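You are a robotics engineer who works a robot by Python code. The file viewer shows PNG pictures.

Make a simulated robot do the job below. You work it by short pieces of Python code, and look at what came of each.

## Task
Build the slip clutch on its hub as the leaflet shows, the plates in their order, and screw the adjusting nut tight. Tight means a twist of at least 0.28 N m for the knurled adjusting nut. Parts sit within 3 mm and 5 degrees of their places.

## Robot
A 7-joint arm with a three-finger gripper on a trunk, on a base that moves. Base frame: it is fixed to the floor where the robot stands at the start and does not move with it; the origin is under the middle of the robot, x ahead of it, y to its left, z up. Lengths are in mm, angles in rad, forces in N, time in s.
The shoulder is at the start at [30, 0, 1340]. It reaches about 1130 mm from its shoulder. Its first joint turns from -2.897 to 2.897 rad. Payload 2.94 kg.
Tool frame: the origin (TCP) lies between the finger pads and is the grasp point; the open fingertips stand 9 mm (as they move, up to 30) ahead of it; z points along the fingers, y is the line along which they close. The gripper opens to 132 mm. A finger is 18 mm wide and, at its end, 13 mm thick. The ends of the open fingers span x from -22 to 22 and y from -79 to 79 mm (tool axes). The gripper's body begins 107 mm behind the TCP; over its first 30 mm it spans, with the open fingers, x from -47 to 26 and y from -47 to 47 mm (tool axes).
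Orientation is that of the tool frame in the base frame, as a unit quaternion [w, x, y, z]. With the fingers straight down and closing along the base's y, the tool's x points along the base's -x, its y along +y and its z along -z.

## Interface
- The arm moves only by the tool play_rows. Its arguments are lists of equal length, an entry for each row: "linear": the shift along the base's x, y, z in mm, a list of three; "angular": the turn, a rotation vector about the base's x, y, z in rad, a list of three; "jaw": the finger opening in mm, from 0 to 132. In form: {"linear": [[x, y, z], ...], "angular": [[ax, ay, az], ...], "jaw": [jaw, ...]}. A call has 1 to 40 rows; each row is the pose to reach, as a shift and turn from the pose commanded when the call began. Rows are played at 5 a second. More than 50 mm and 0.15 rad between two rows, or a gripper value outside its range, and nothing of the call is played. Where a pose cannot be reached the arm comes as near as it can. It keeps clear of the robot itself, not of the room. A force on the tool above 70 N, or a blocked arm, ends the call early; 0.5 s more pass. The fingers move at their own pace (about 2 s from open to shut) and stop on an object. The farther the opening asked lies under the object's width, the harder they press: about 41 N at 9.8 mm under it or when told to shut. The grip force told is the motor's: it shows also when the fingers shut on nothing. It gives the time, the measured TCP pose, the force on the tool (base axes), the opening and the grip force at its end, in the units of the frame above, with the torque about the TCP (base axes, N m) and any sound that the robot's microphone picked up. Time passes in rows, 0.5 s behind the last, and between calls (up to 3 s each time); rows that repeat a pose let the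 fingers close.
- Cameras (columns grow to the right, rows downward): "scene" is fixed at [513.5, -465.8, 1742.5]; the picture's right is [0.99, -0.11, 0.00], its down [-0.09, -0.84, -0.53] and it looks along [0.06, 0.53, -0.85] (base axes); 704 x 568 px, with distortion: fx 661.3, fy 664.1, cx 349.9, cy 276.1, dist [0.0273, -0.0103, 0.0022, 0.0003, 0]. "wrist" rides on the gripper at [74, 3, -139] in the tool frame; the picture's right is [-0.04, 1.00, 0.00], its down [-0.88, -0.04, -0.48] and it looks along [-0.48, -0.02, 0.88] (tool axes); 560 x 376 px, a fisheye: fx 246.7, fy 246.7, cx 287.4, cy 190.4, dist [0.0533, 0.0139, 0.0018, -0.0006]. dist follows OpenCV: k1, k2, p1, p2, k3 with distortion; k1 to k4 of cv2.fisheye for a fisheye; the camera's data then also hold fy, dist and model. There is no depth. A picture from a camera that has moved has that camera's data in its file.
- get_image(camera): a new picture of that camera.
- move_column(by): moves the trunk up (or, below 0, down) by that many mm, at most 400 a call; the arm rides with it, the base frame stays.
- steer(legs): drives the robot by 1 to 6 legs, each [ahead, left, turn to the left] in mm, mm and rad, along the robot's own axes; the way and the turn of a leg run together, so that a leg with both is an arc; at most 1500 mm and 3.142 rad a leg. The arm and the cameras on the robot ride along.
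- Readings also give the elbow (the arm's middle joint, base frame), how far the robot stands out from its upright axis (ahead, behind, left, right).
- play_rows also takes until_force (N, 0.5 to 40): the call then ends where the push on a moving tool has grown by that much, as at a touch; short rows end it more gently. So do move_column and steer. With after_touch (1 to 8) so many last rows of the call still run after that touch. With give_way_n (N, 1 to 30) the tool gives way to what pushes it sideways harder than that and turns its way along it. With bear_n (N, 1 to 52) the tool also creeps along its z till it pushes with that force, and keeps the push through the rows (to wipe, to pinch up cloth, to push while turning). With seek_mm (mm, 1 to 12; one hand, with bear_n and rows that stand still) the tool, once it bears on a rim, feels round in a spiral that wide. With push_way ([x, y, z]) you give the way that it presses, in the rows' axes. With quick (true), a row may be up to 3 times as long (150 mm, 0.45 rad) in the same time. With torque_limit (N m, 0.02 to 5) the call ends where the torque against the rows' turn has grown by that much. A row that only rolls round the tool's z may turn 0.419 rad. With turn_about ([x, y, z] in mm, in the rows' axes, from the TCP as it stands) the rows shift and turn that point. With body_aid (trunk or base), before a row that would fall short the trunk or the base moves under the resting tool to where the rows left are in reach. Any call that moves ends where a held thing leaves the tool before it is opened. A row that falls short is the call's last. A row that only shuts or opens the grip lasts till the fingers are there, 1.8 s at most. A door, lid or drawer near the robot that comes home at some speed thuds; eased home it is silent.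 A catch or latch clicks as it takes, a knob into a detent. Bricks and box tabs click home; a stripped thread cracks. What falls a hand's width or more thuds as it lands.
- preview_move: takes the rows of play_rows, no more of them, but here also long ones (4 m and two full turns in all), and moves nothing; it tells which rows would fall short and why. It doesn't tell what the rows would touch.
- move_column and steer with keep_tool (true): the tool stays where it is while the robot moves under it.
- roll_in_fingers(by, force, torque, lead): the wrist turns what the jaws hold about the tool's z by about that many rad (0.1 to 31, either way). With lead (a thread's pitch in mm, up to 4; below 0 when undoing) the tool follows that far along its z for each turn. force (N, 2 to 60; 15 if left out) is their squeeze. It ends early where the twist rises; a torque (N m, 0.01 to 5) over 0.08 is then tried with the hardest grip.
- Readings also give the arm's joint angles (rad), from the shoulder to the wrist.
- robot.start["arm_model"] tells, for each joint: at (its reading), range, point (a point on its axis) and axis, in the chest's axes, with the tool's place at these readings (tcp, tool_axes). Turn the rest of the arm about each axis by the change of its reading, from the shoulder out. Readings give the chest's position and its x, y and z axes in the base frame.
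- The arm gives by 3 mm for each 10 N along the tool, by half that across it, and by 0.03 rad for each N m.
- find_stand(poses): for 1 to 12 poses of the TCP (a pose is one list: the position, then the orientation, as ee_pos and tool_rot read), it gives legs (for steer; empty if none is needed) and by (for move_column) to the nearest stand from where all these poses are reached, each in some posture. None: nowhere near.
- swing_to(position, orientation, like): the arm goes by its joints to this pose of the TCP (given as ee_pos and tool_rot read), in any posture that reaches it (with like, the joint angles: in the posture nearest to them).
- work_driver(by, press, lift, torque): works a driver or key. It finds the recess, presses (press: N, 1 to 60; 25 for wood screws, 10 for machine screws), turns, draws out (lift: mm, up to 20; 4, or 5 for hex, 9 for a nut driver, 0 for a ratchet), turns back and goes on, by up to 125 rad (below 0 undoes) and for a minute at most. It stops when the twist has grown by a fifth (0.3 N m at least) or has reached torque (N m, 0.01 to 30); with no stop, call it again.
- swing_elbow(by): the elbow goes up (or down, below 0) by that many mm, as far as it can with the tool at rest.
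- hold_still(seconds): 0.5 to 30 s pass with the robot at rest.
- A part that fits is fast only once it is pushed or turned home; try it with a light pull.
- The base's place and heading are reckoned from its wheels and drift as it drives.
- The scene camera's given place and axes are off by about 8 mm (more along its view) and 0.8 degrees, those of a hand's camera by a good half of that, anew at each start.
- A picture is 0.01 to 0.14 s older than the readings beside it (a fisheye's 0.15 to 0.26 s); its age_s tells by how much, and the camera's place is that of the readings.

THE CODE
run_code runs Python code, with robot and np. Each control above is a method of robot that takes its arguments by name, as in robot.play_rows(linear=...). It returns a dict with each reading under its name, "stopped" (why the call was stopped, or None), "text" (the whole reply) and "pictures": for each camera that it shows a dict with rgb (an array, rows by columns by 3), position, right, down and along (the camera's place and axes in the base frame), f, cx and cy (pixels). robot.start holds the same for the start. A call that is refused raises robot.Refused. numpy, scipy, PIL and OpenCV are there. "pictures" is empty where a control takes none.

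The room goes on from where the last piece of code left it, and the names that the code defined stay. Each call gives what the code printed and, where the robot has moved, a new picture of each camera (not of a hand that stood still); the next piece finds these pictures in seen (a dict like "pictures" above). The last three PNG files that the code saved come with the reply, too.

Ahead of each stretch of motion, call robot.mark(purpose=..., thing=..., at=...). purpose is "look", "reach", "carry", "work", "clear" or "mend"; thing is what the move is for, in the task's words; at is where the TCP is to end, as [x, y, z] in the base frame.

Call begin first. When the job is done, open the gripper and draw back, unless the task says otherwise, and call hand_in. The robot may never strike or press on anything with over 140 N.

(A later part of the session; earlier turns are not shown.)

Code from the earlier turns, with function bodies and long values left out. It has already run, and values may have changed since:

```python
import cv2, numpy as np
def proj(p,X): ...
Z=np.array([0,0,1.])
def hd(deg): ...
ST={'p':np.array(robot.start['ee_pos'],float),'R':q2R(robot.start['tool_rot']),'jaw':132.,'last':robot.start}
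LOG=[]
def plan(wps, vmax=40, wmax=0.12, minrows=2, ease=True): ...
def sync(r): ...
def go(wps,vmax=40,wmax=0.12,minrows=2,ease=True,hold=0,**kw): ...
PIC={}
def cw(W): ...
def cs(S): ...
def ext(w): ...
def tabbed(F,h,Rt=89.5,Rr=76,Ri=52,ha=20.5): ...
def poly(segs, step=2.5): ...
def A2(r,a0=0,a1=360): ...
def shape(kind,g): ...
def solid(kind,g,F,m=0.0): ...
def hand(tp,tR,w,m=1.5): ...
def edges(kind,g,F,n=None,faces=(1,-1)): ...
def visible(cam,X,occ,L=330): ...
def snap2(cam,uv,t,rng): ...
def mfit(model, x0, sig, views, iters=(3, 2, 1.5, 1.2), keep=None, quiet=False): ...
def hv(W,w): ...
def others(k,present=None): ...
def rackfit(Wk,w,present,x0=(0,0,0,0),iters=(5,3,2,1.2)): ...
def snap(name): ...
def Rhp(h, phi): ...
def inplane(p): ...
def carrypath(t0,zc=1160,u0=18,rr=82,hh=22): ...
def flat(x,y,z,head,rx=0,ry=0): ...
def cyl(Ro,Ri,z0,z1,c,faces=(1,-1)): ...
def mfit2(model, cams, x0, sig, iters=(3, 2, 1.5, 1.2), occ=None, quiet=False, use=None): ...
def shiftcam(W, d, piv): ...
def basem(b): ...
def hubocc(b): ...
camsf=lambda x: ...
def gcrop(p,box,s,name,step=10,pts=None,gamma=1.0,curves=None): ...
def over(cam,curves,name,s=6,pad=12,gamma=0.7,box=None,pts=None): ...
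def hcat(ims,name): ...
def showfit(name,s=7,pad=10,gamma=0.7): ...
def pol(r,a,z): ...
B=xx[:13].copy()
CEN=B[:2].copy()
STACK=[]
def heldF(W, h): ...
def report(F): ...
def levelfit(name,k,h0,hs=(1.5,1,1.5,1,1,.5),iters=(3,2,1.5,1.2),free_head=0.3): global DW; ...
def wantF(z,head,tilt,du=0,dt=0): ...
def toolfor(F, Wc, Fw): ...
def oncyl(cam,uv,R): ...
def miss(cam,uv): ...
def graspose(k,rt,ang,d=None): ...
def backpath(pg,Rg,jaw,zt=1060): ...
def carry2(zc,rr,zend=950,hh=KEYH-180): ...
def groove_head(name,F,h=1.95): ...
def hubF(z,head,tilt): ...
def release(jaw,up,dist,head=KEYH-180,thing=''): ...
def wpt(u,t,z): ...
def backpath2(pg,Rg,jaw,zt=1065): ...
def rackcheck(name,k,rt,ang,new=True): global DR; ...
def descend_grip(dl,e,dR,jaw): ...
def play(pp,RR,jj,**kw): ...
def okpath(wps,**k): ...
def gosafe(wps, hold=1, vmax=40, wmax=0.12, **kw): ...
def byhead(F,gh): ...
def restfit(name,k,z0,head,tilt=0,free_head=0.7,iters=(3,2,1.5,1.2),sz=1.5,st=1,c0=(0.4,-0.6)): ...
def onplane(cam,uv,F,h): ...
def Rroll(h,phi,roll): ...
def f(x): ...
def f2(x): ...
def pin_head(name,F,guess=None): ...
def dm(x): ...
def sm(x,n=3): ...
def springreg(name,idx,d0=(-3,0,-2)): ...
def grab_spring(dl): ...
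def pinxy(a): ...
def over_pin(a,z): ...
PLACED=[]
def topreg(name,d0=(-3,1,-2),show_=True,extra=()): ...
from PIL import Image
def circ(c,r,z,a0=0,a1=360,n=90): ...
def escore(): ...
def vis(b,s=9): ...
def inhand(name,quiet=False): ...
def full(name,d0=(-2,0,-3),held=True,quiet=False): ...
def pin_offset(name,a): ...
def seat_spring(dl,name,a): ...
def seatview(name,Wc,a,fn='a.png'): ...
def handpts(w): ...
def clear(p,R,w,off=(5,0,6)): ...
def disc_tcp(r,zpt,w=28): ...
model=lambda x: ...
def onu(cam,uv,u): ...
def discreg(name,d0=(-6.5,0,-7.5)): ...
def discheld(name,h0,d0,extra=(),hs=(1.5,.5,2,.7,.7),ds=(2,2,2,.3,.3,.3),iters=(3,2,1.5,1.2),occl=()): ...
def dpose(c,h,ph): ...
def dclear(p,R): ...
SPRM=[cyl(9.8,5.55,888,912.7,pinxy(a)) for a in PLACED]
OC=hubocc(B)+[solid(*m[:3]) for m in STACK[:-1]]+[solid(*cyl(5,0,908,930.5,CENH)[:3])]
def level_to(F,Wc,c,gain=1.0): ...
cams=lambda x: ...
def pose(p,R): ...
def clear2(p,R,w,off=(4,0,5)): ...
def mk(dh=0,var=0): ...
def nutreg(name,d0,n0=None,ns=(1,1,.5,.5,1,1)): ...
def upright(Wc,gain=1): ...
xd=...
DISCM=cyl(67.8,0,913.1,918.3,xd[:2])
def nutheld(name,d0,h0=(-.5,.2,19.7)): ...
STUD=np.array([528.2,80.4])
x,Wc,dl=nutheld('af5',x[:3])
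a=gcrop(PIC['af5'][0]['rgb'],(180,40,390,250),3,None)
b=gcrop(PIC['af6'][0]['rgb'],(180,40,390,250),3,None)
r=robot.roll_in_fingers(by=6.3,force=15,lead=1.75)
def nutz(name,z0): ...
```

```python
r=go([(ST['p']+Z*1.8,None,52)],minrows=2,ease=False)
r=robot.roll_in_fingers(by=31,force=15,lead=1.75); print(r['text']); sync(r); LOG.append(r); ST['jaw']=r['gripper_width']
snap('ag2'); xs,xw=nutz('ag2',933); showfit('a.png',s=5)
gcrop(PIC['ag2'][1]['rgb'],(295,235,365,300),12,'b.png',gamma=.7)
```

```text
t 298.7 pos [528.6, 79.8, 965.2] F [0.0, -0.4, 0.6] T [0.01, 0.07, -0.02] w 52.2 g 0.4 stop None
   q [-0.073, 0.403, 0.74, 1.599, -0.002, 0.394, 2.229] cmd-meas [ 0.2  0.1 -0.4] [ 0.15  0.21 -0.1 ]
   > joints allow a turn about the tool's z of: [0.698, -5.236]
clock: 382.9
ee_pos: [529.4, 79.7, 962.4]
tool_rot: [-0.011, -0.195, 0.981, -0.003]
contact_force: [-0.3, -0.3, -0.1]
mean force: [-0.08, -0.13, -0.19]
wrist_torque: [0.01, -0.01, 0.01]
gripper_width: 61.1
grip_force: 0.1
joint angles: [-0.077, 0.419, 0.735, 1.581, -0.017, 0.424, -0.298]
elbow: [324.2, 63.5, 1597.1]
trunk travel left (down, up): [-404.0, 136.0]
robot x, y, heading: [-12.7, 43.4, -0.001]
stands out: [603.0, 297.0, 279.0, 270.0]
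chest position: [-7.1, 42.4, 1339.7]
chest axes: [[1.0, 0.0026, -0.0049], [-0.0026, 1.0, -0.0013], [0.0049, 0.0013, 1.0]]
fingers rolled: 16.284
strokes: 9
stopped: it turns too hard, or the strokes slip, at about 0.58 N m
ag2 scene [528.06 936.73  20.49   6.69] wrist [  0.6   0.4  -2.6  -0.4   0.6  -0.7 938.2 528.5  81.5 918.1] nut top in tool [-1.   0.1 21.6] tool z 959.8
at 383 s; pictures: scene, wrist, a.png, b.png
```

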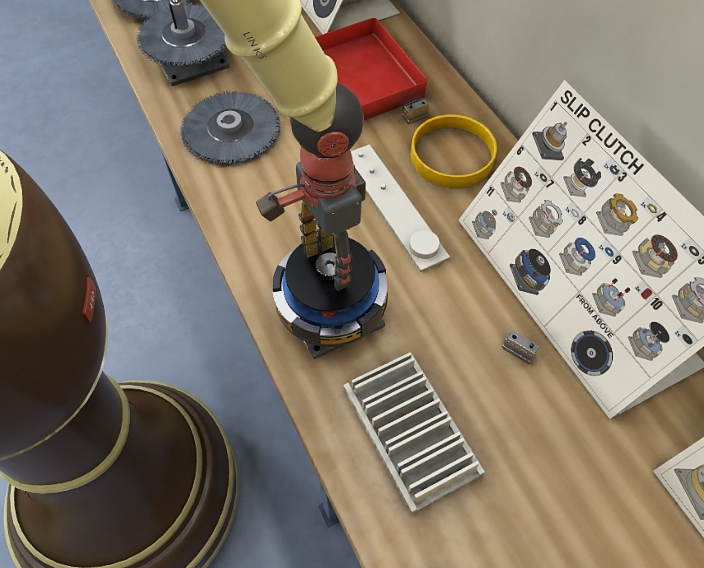

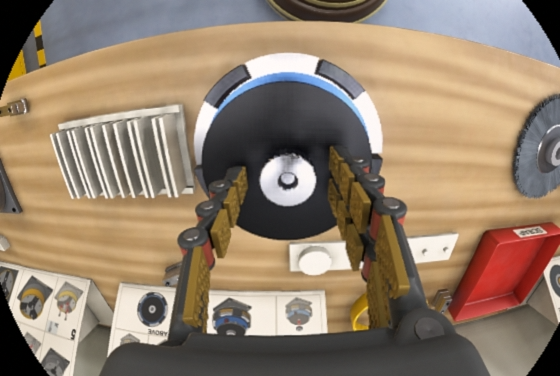

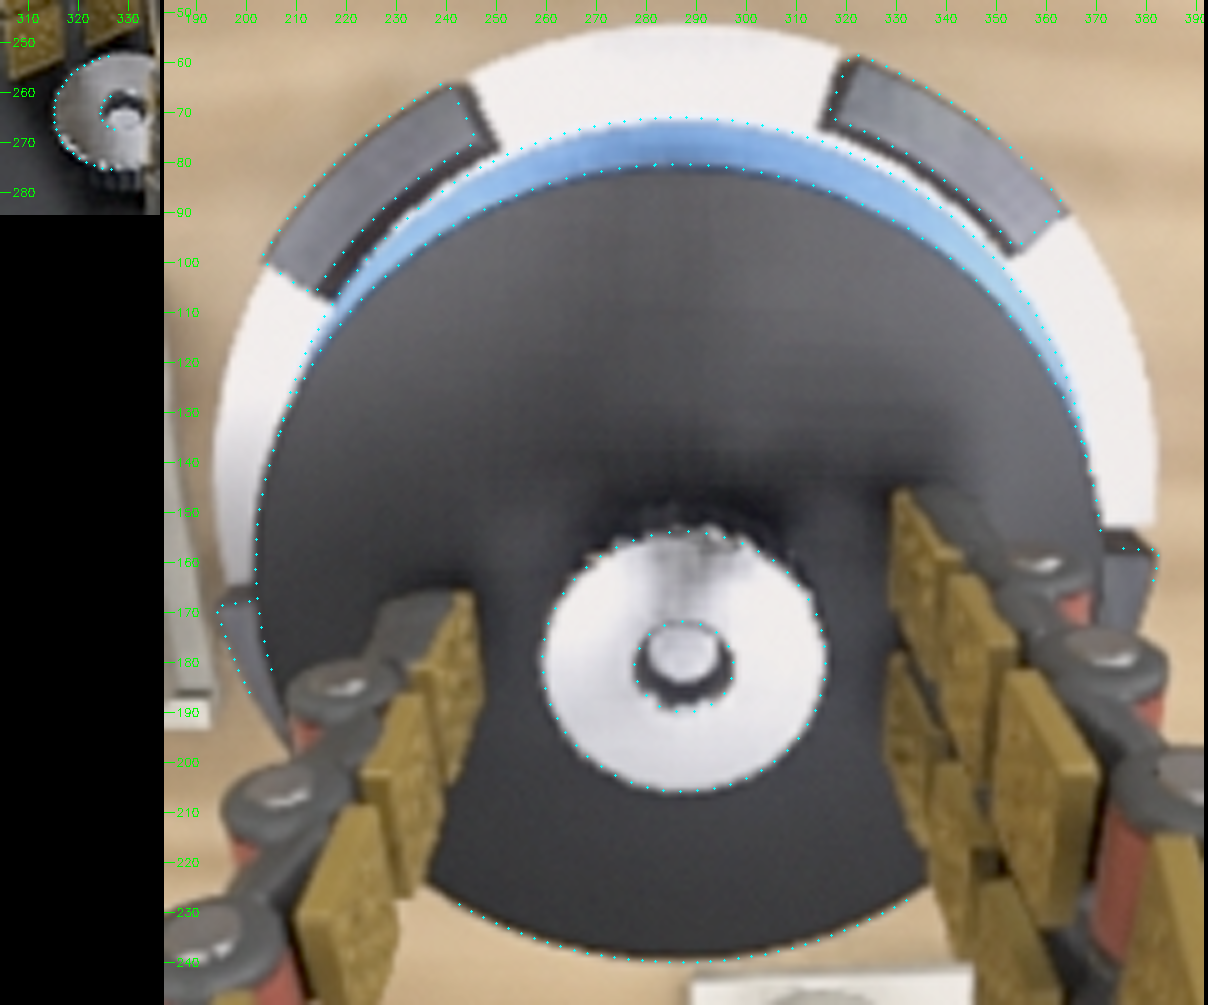

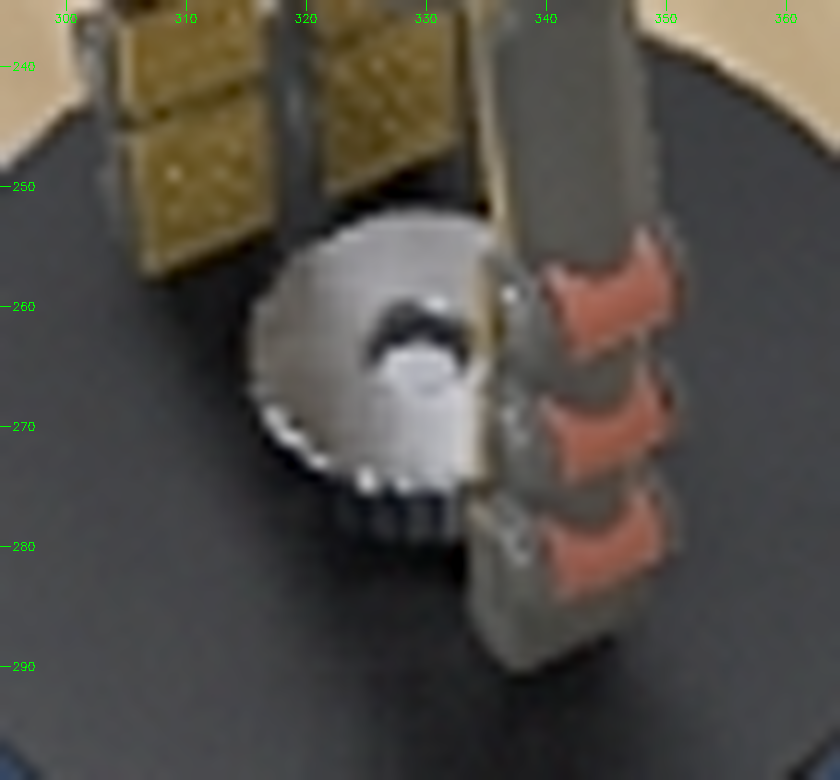

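```python
c=np.array([742.4,-53.8,802]); L_=[]
for n,(W,S) in PIC.items():
    if n.startswith(('af','ag','ae')): continue
    try: Wq=cw(W)
    except Exception as e: continue
    d=c-Wq['position']; uv=proj(Wq,c[None])[0]
    if d@Wq['along']>0 and 5<uv[0]<555 and 3<uv[1]<330: L_.append((np.degrees(np.arcsin(-d[2]/np.linalg.norm(d))),np.linalg.norm(d),n,uv))
L_.sort(key=lambda a:a[0])
for a in L_[:14]: print(round(a[0]),round(a[1]),a[2],a[3].round())
ims=[]
for a in L_[:12]:
    u,v=a[3].round().astype(int); v=max(v,22); ims.append(gcrop(PIC[a[2]][0]['rgb'],(u-20,v-22,u+20,v+22),7,None,gamma=.8))
Image.fromarray(np.vstack([np.hstack(ims[:6]),np.hstack(ims[6:12])])).save('a.png')
ims=[]
for n in ('ad4','ad5'):
    ims.append(gcrop(PIC[n][0]['rgb'],(265,120,320,175),12,None,gamma=.8))
ims.append(gcrop(PIC['ae1'][0]['rgb'],(495,275,550,330),12,None,gamma=1.2))
hcat(ims,'b.png')
```

```text
14 461 ad5 [364.  12.]
15 420 ad4 [372.   6.]
16 423 ad3 [372.   4.]
18 390 x2 [367. 118.]
18 427 ad2 [385.   7.]
19 437 x [360. 112.]
20 429 ad1 [381.   7.]
21 397 x3 [365. 104.]
32 507 c [ 30. 170.]
37 356 h [102. 222.]
44 401 g [124. 197.]
45 490 b [193. 245.]
48 720 0 [389. 223.]
51 551 a [322. 237.]
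at 383 s; pictures: a.png, b.png
```

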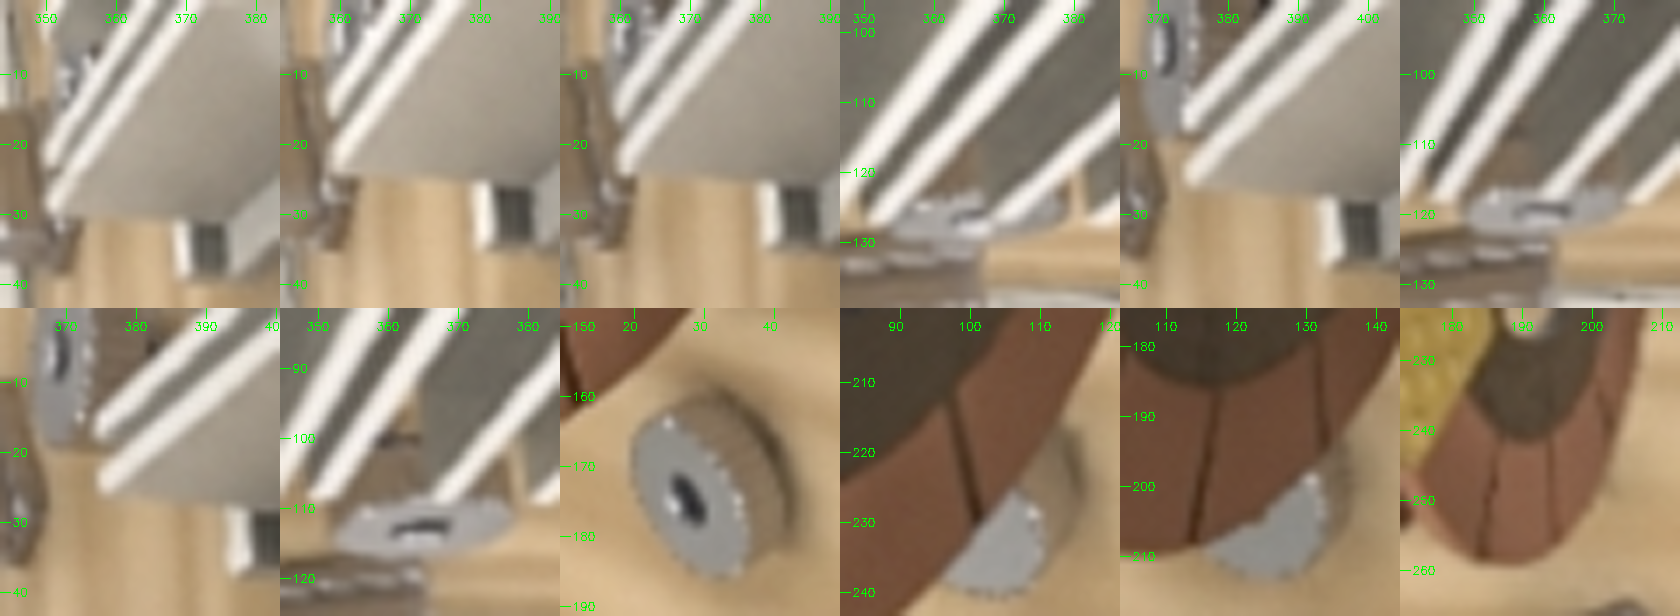

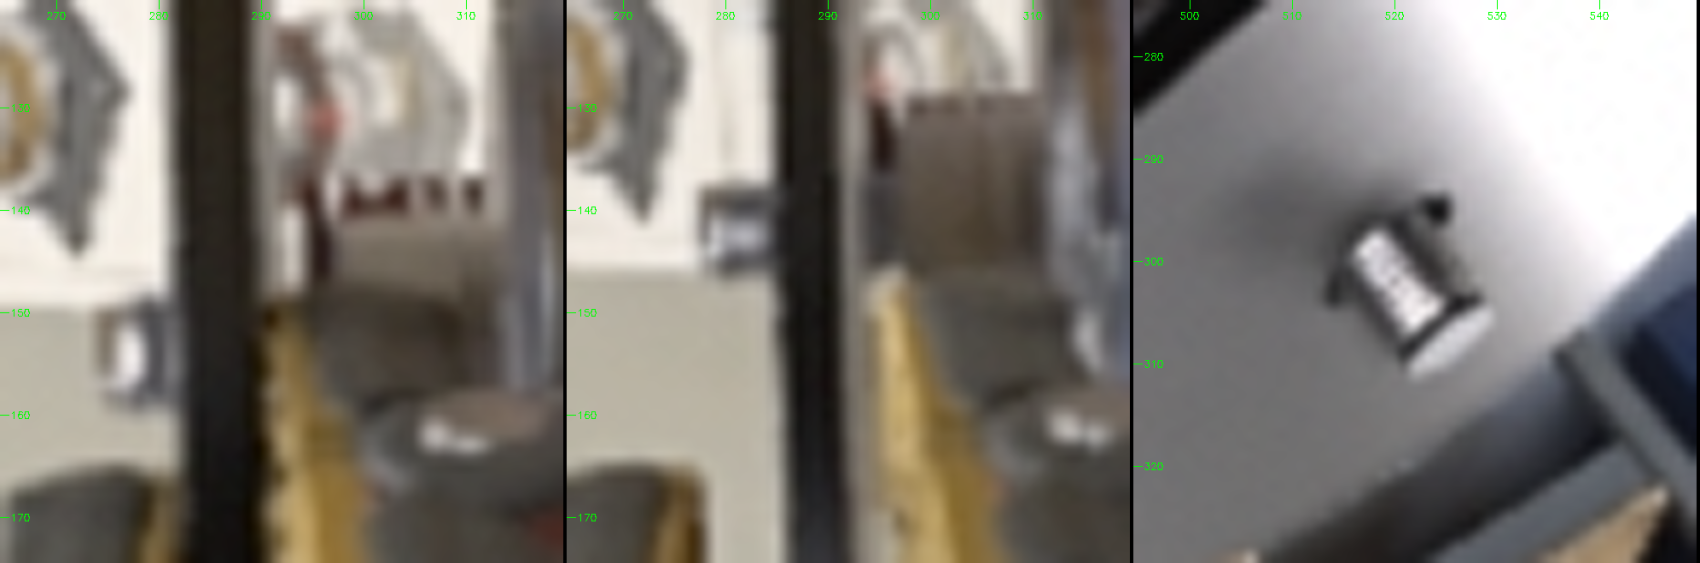

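```python
xe1,We1,_=nutreg('ae1',[-3.4,-2.4,-2.6]); xe2,We2,_=nutreg('ae2',[-.7,-4.1,-5.5]); S=cs(PIC['ad5'][1])
sv=list(PLACED); PLACED[:]=[]; W3=full('z3'); PLACED[:]=sv
def warp(cam,cx,cy,z,half=60,st=1.0):
    g=np.arange(-half,half+.1,st); X,Y=np.meshgrid(cx+g,cy-g); P=np.c_[X.ravel(),Y.ravel(),np.full(X.size,z)]; uv=proj(cam,P).astype(np.float32).reshape(len(g),len(g),2)
    return cv2.remap(cam['rgb'],uv[...,0],uv[...,1],cv2.INTER_CUBIC)
def hp(im): 
    g=np.log(im.astype(np.float32).mean(2)+5); return cv2.GaussianBlur(g,(0,0),1.5)-cv2.GaussianBlur(g,(0,0),8)
def sweep(c1,c2,cx,cy,half):
    zs=np.arange(780,806,.5); sc=[]
    for z in zs:
        a,b=hp(warp(c1,cx,cy,z,half)),hp(warp(c2,cx,cy,z,half)); sc.append(np.corrcoef(a.ravel(),b.ravel())[0,1])
    i=int(np.argmax(sc)); return zs[i],round(sc[i],2)
for cx,cy,h in ((800,-150,40),(690,40,35),(770,50,30),(760,-120,30)):
    print((cx,cy),'S-ae1',sweep(S,We1,cx,cy,h),'S-ae2',sweep(S,We2,cx,cy,h),'S-z3',sweep(S,W3,cx,cy,h),'ae1-z3',sweep(We1,W3,cx,cy,h))
hcat([gcrop(S['rgb'],(595,400,630,430),14,None),gcrop(We1['rgb'],(75,85,110,115),14,None),gcrop(We2['rgb'],(48,88,83,118),14,None)],'a.png')
hcat([gcrop(PIC['c'][0]['rgb'],(10,150,55,195),14,None,gamma=.8),gcrop(PIC['x3'][0]['rgb'],(345,85,390,130),14,None,gamma=.8)],'b.png')
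ims=[gcrop(PIC[n][0]['rgb'],b_,9,None,gamma=1.2) for n,b_ in (('ac1',(240,140,300,200)),('ac4',(240,140,300,200)))]
ims.append(gcrop(S['rgb'],(465,195,515,245),11,None)); hcat(ims,'c.png')
```

```text
[ -3.6  -2.5  -2.7   0.3  -0.1  -0.6 742.1 -54.1  20.    6.8 809.3   8.6] 363 nut top from tool [  2.9   1.9 -71.9] tool z [-0.01   0.002 -1.   ]
[ -0.7  -3.5  -5.7   0.4   0.2  -0.4 742.3 -53.8  19.8   7.  809.6   9.6] 333 nut top from tool [ -0.8  -0.6 -30.8] tool z [-0.008  0.002 -1.   ]
reg [-1.3  0.1 -3.1  0.1  0.5  0.1] 371
numpy/lib/_function_base_impl.py:3065: RuntimeWarning: invalid value encountered in divide
  c /= stddev[:, None]
numpy/lib/_function_base_impl.py:3066: RuntimeWarning: invalid value encountered in divide
  c /= stddev[None, :]
(800, -150) S-ae1 (np.float64(796.0), np.float64(0.9)) S-ae2 (np.float64(790.5), np.float64(0.2)) S-z3 (np.float64(780.0), np.float64(nan)) ae1-z3 (np.float64(780.0), np.float64(nan))
(690, 40) S-ae1 (np.float64(799.0), np.float64(0.41)) S-ae2 (np.float64(782.0), np.float64(0.41)) S-z3 (np.float64(799.5), np.float64(0.98)) ae1-z3 (np.float64(798.5), np.float64(0.41))
(770, 50) S-ae1 (np.float64(798.0), np.float64(0.97)) S-ae2 (np.float64(793.5), np.float64(0.98)) S-z3 (np.float64(795.5), np.float64(0.98)) ae1-z3 (np.float64(793.0), np.float64(0.97))
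(760, -120) S-ae1 (np.float64(792.0), np.float64(0.86)) S-ae2 (np.float64(790.5), np.float64(0.85)) S-z3 (np.float64(780.0), np.float64(nan)) ae1-z3 (np.float64(780.0), np.float64(nan))
at 383 s; pictures: a.png, b.png, c.png
```

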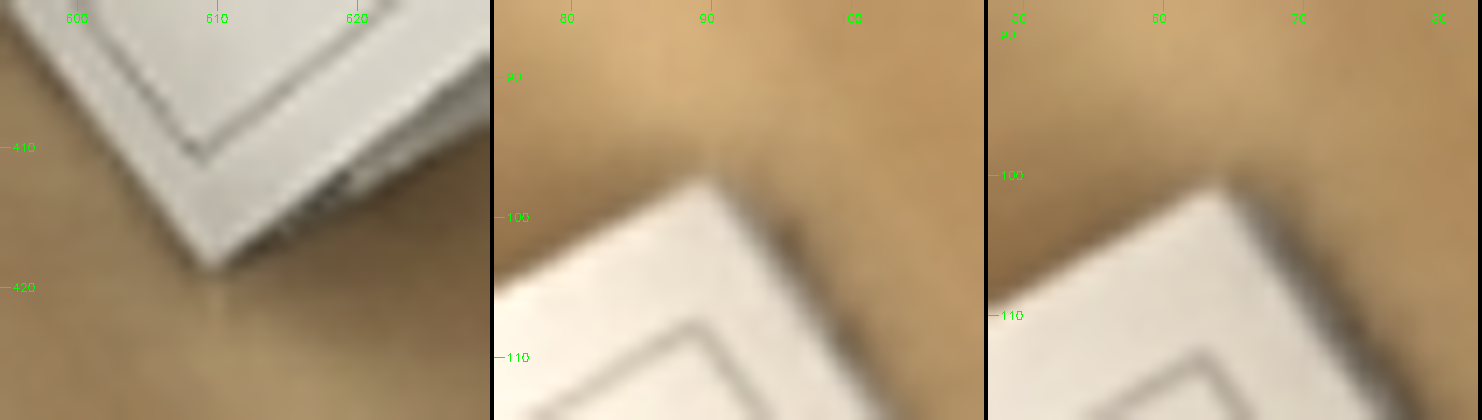

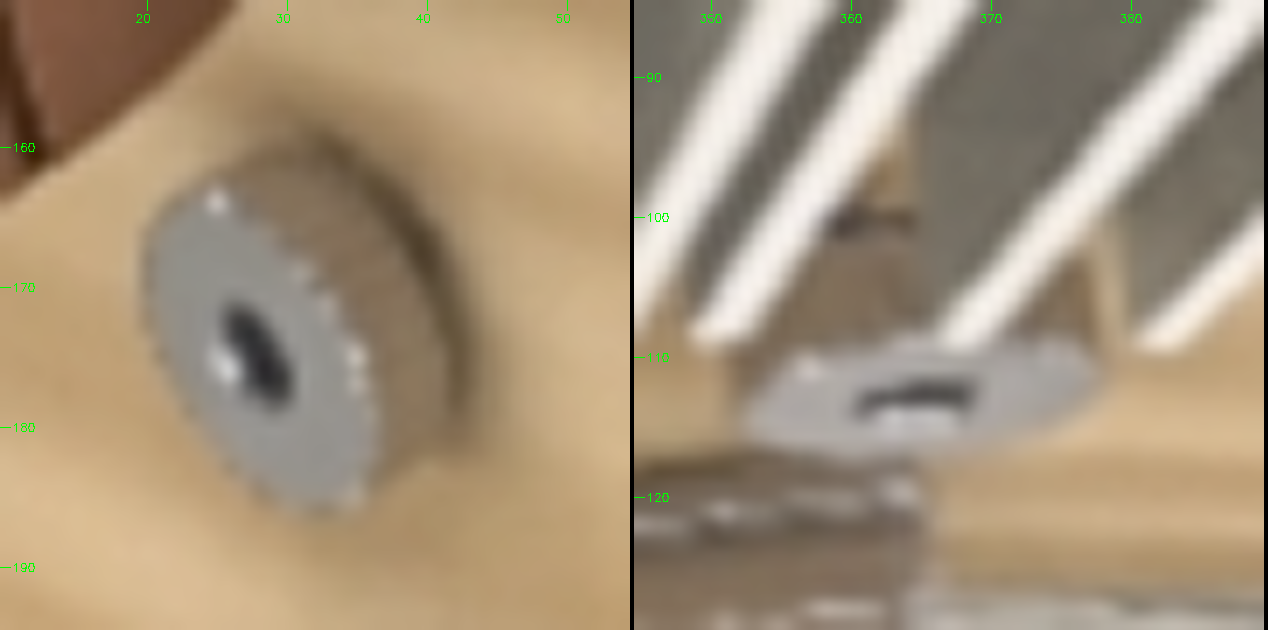

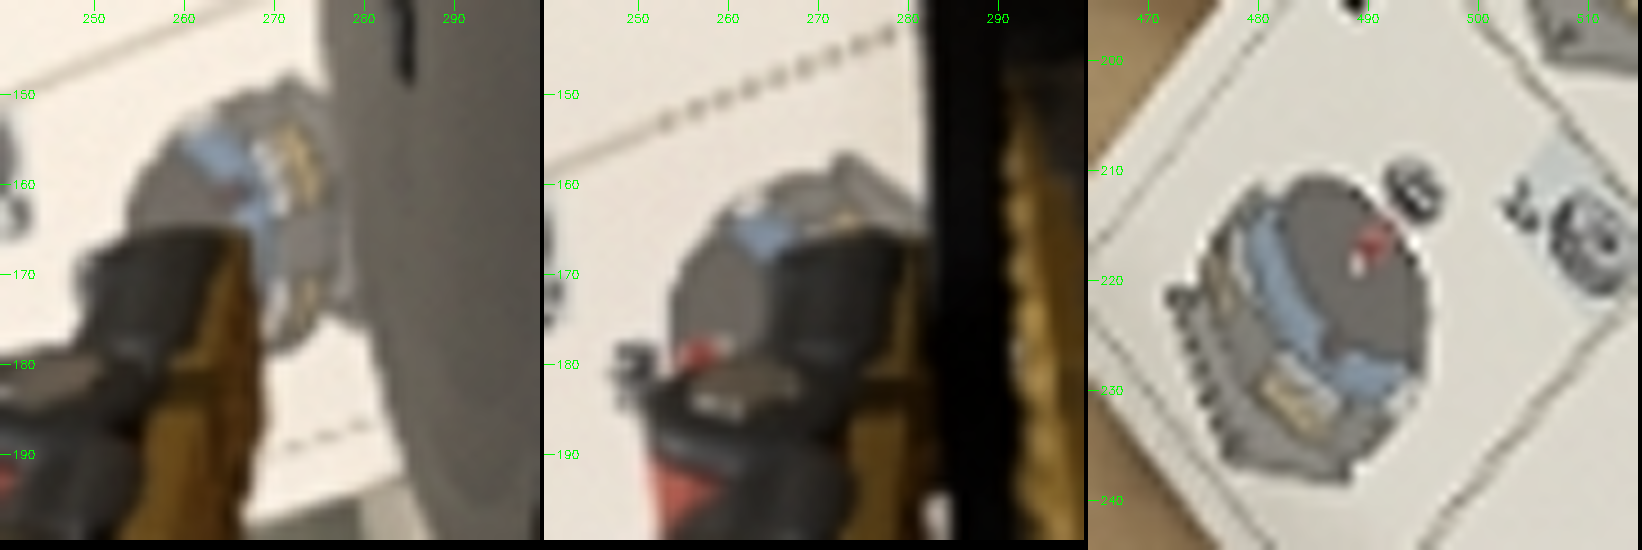

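```python
p=ST['p'].copy(); R=ST['R']
def Rlook(hh,pitch):
    z=hd(hh)*np.cos(np.radians(pitch))-Z*np.sin(np.radians(pitch)); y=hd(hh+90); return np.c_[np.cross(y,z),y,z]
hh=68; c=np.r_[STUD+[0,-1],0]
w=[(p+Z*24,None,66),(c-hd(hh)*40+Z*1000,Rlook(hh-28,80),74),(c-hd(hh)*115+Z*985,Rlook(hh-8,58),80),(c-hd(hh)*165+Z*950,Rlook(hh,44),84)]
def clear3(p,R,w,off=(1,-1,4)):
    X=p-np.array(off)+handpts(w)@R.T; rr=np.hypot(*(X[:,:2]-CEN).T)
    d=lambda r0,z0: np.where((rr<r0)|(X[:,2]<z0),np.maximum(rr-r0,X[:,2]-z0),np.hypot(rr-r0,X[:,2]-z0)).min()
    return min(d(91,889),d(68,919),d(21.5,939)),X[:,2].min()-795
pp,RR,jj=plan(w,vmax=30,wmax=.11); cl=np.array([clear3(a,b,c_) for a,b,c_ in zip(pp,RR,jj)]); print(cl.round().T)
ok=okpath(w,vmax=30,wmax=.11); print(ok); assert ok[0] and cl[:,0].min()>8
robot.mark(purpose='clear',thing='knurled adjusting nut',at=w[-1][0].round().tolist())
r=go(w,vmax=30,wmax=.11,hold=2)
snap('ah1'); W,S=PIC['ah1']; Wq=cw(W); u,v=proj(Wq,np.r_[STUD,925][None])[0].round().astype(int)
gcrop(np.ascontiguousarray(W['rgb']),(u-45,v-35,u+45,v+35),12,'a.png',gamma=.6)
gcrop(W['rgb'],(u-110,max(v-130,0),u+110,v+50),5,'b.png',gamma=.8)
gcrop(S['rgb'],(265,220,400,365),7,'c.png',gamma=.7)
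```

```text
[[ 13.  23.  28.  31.  34.  36.  39.  45.  49.  54.  57.  63.  70.  72.]
 [148. 162. 167. 170. 171. 170. 167. 164. 159. 154. 147. 134. 123. 118.]]
(True, 'every row is in reach')
t 386.8 pos [467.6, -72.0, 948.7] F [0.1, 0.5, 0.5] T [-0.03, 0.0, 0.03] w 83.0 g 0.0 stop None
   q [0.663, 0.229, 1.428, 1.07, 0.988, 0.984, -2.656] cmd-meas [-1.2 -1.6  1.3] [-0.35 -0.09  0.08]
   > mean force: [0.14, -0.17, -0.23]
   > joints allow a turn about the tool's z of: [5.934, -0.349]
at 387 s; pictures: scene, wrist, a.png, b.png, c.png
```

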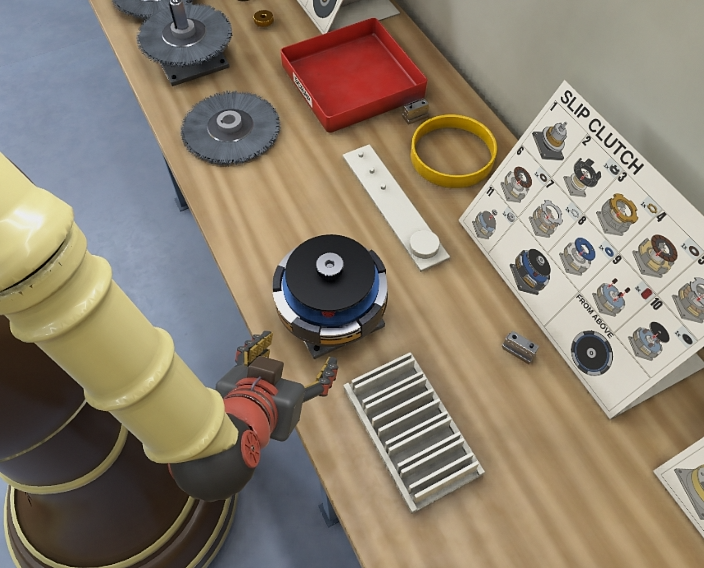

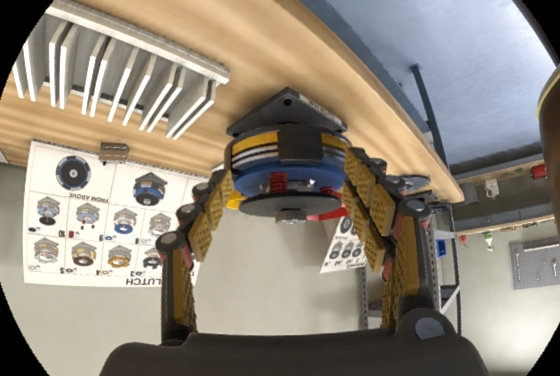

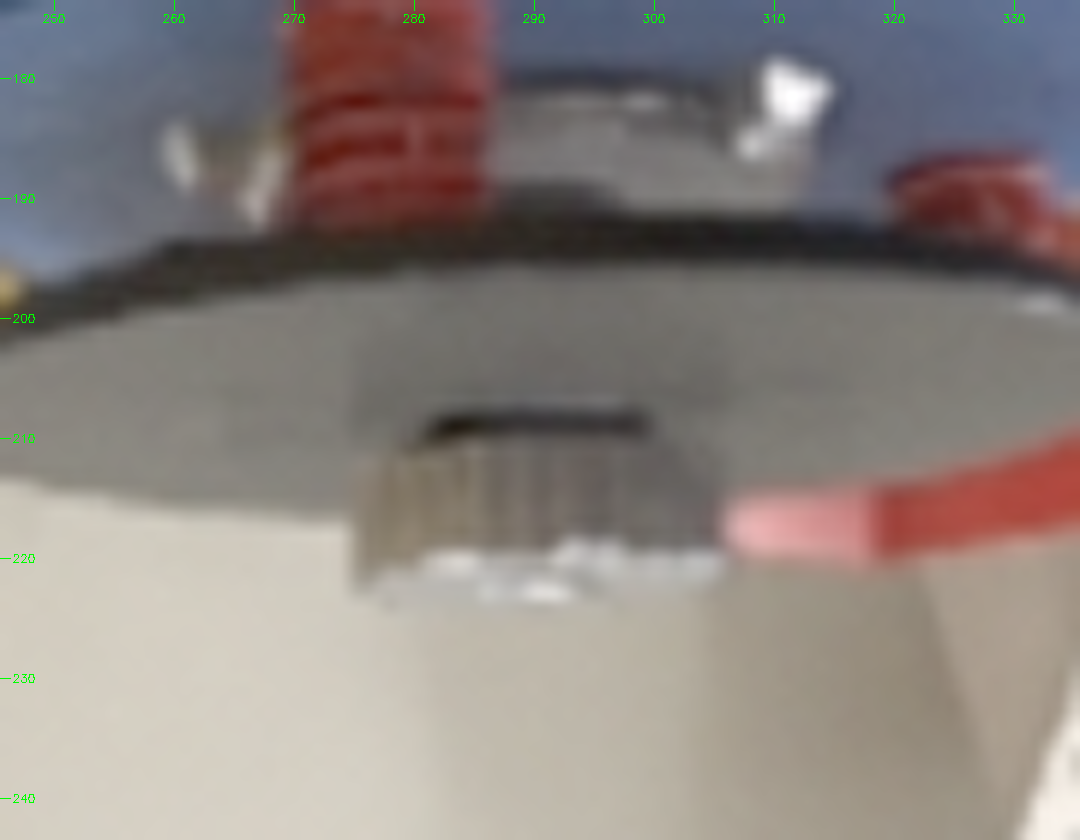

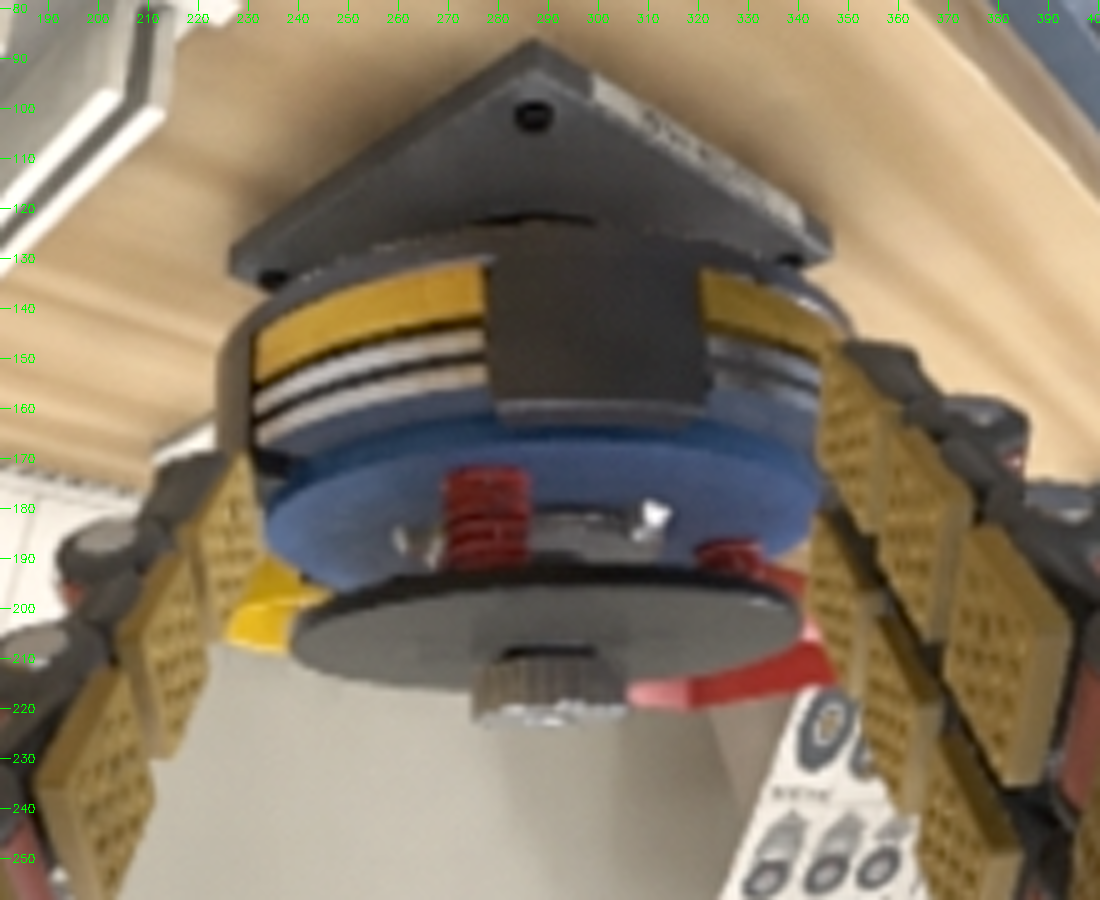

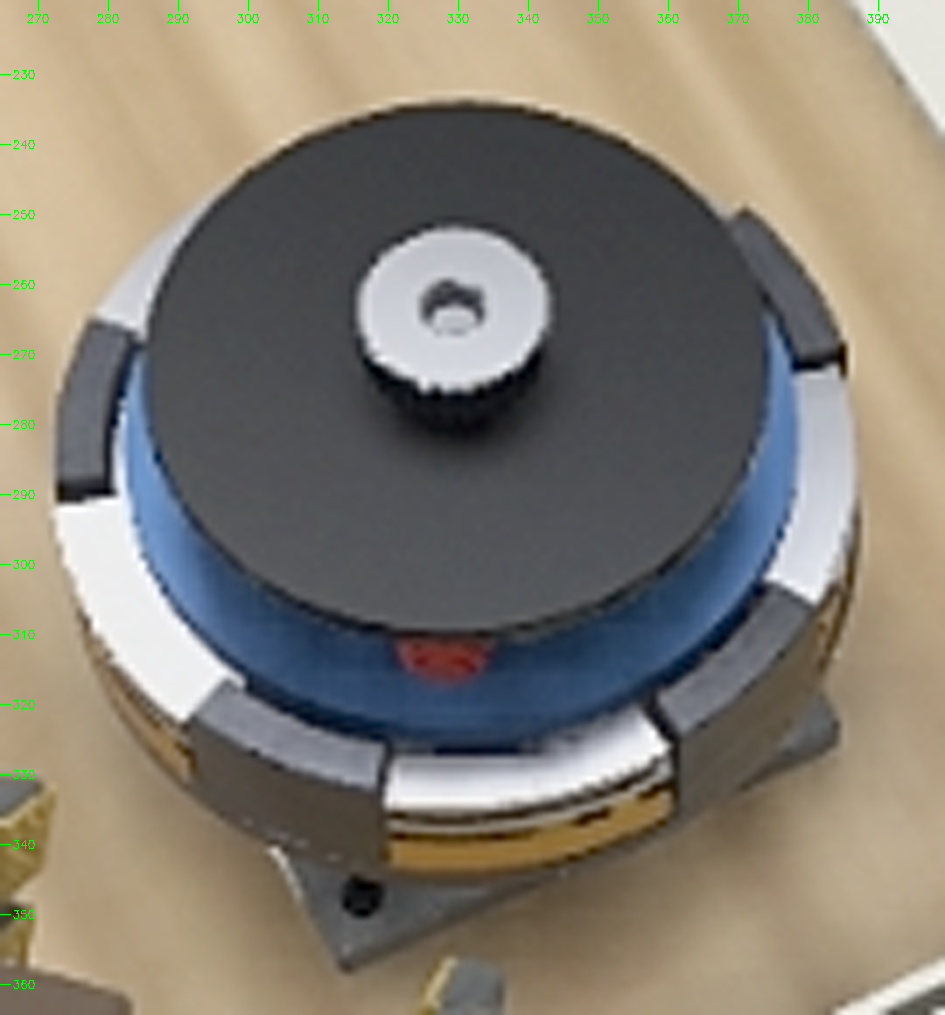

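```python
W=cw(PIC['ah1'][0]); S=cs(PIC['ah1'][1]); w_=W['w']
cams=lambda x:[S,shiftcam(W,x[:6],W['tp'])]
def model(x): return [('ring',[67.8,0,5.2],flat(x[6],x[7],x[8]-2.6,0,x[9],x[10])),cyl(20.4,0,x[11],x[12],x[13:15]),basem(B)[0],basem(B)[1],STACK[-1]]+SPRM
x=mfit2(model,cams,[0,0,-5,0,0,0,528.2,80.5,918.3,0,0,924,936.7,528.3,80.8],[4,4,4,.6,.6,.6,1,1,2,1,1,2,2,1,1],iters=(4,3,2,1.2,1),occ=lambda x:[[hv(cams(x)[1],w_)]+OC]*2)
Wc=cams(x)[1]
cur=[proj(Wc,circ(x[13:15],12.5,x[8],n=60)),proj(Wc,circ(x[6:8],67.8,x[8],n=200)),proj(Wc,circ(x[13:15],20.4,x[11],n=60))]
gcrop(W['rgb'],(262,190,320,230),20,'a.png',gamma=.6,curves=cur)
print('collar foot row if seated',cur[0][:,1].min().round(2),'rim foot',cur[2][:,1].min().round(2))
print(W['rgb'][203:214,286:296].astype(float).mean((1,2)).round())
a=robot.start['pictures']['scene']['rgb']; Image.fromarray(np.hstack([a,S['rgb']])).save('b.png')
```

```text
mfit [ -2.9  -5.5  -5.2   0.4   0.3   0.1 528.2  80.5 918.    0.    0.6 923.4 935.3 528.6  81.5] 
  sd [0.6 0.4 0.2 0.1 0.1 0.2 0.1 0.1 0.1 0.1 0.1 0.2 0.2 0.1 0.2] med px 0.21 n 1189
collar foot row if seated 206.83 rim foot 209.71
[60. 59. 58. 56. 56. 29. 20. 38. 54. 55. 56.]
at 387 s; pictures: a.png, b.png
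```

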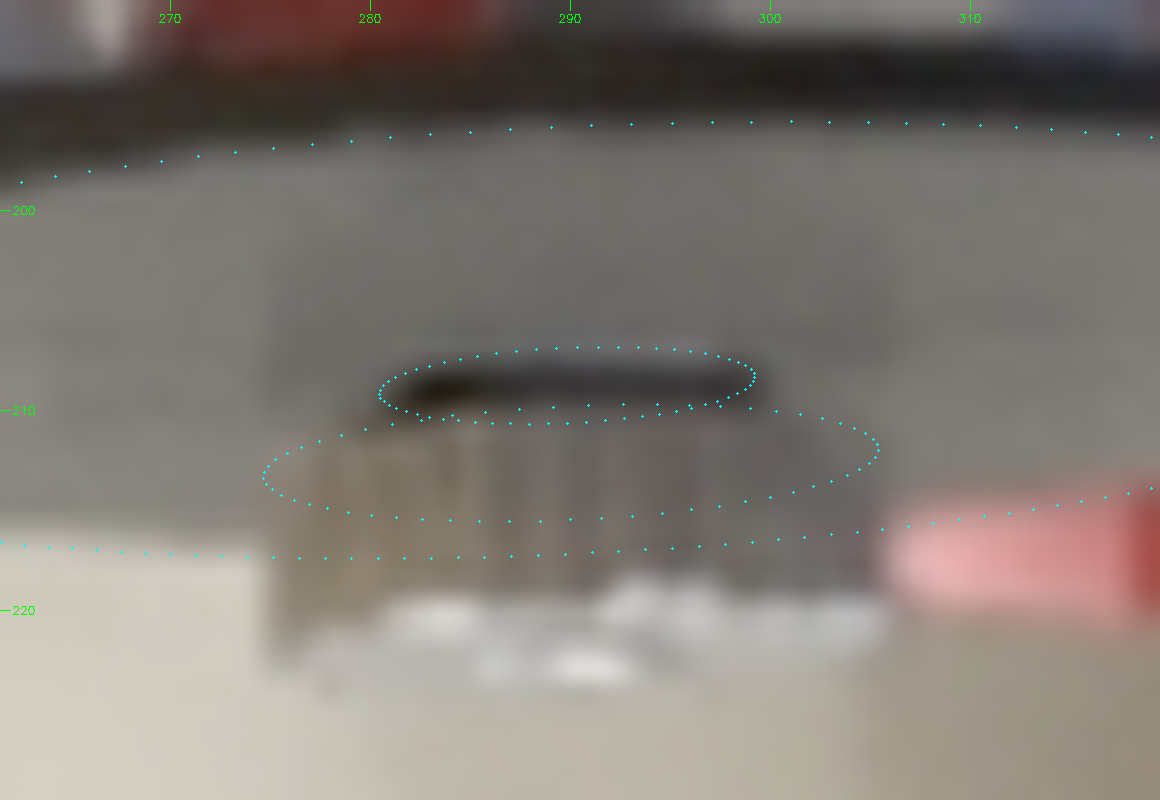

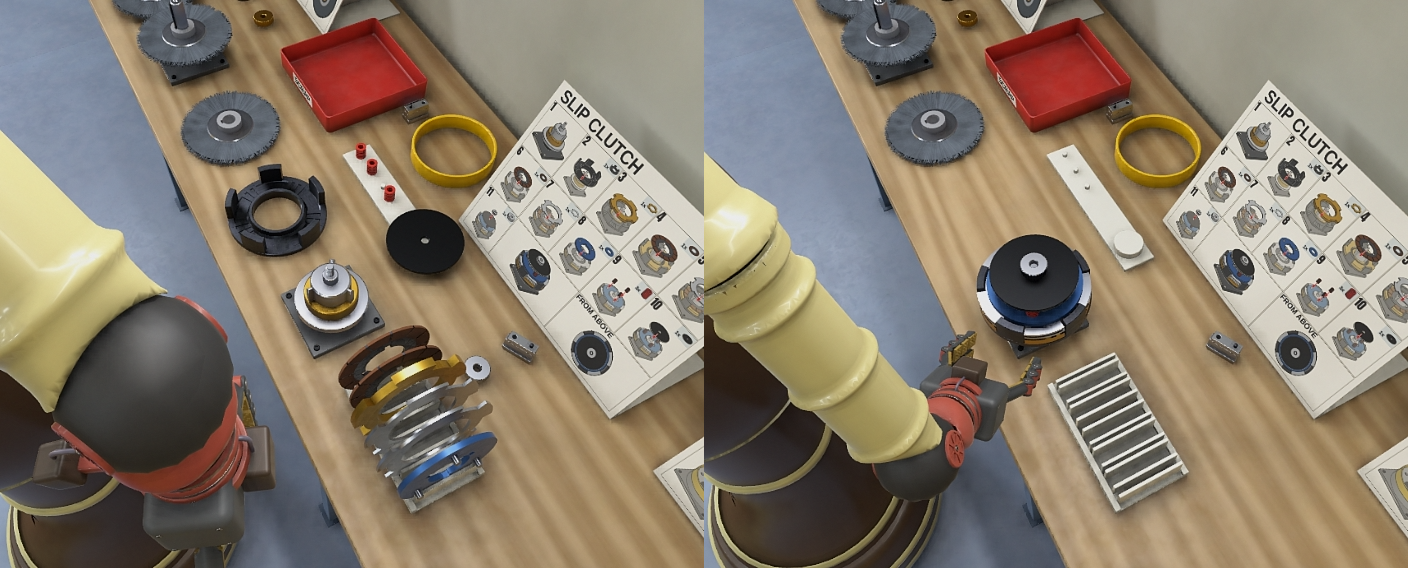

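Request:
hand_in()

```text
Handed in.
```

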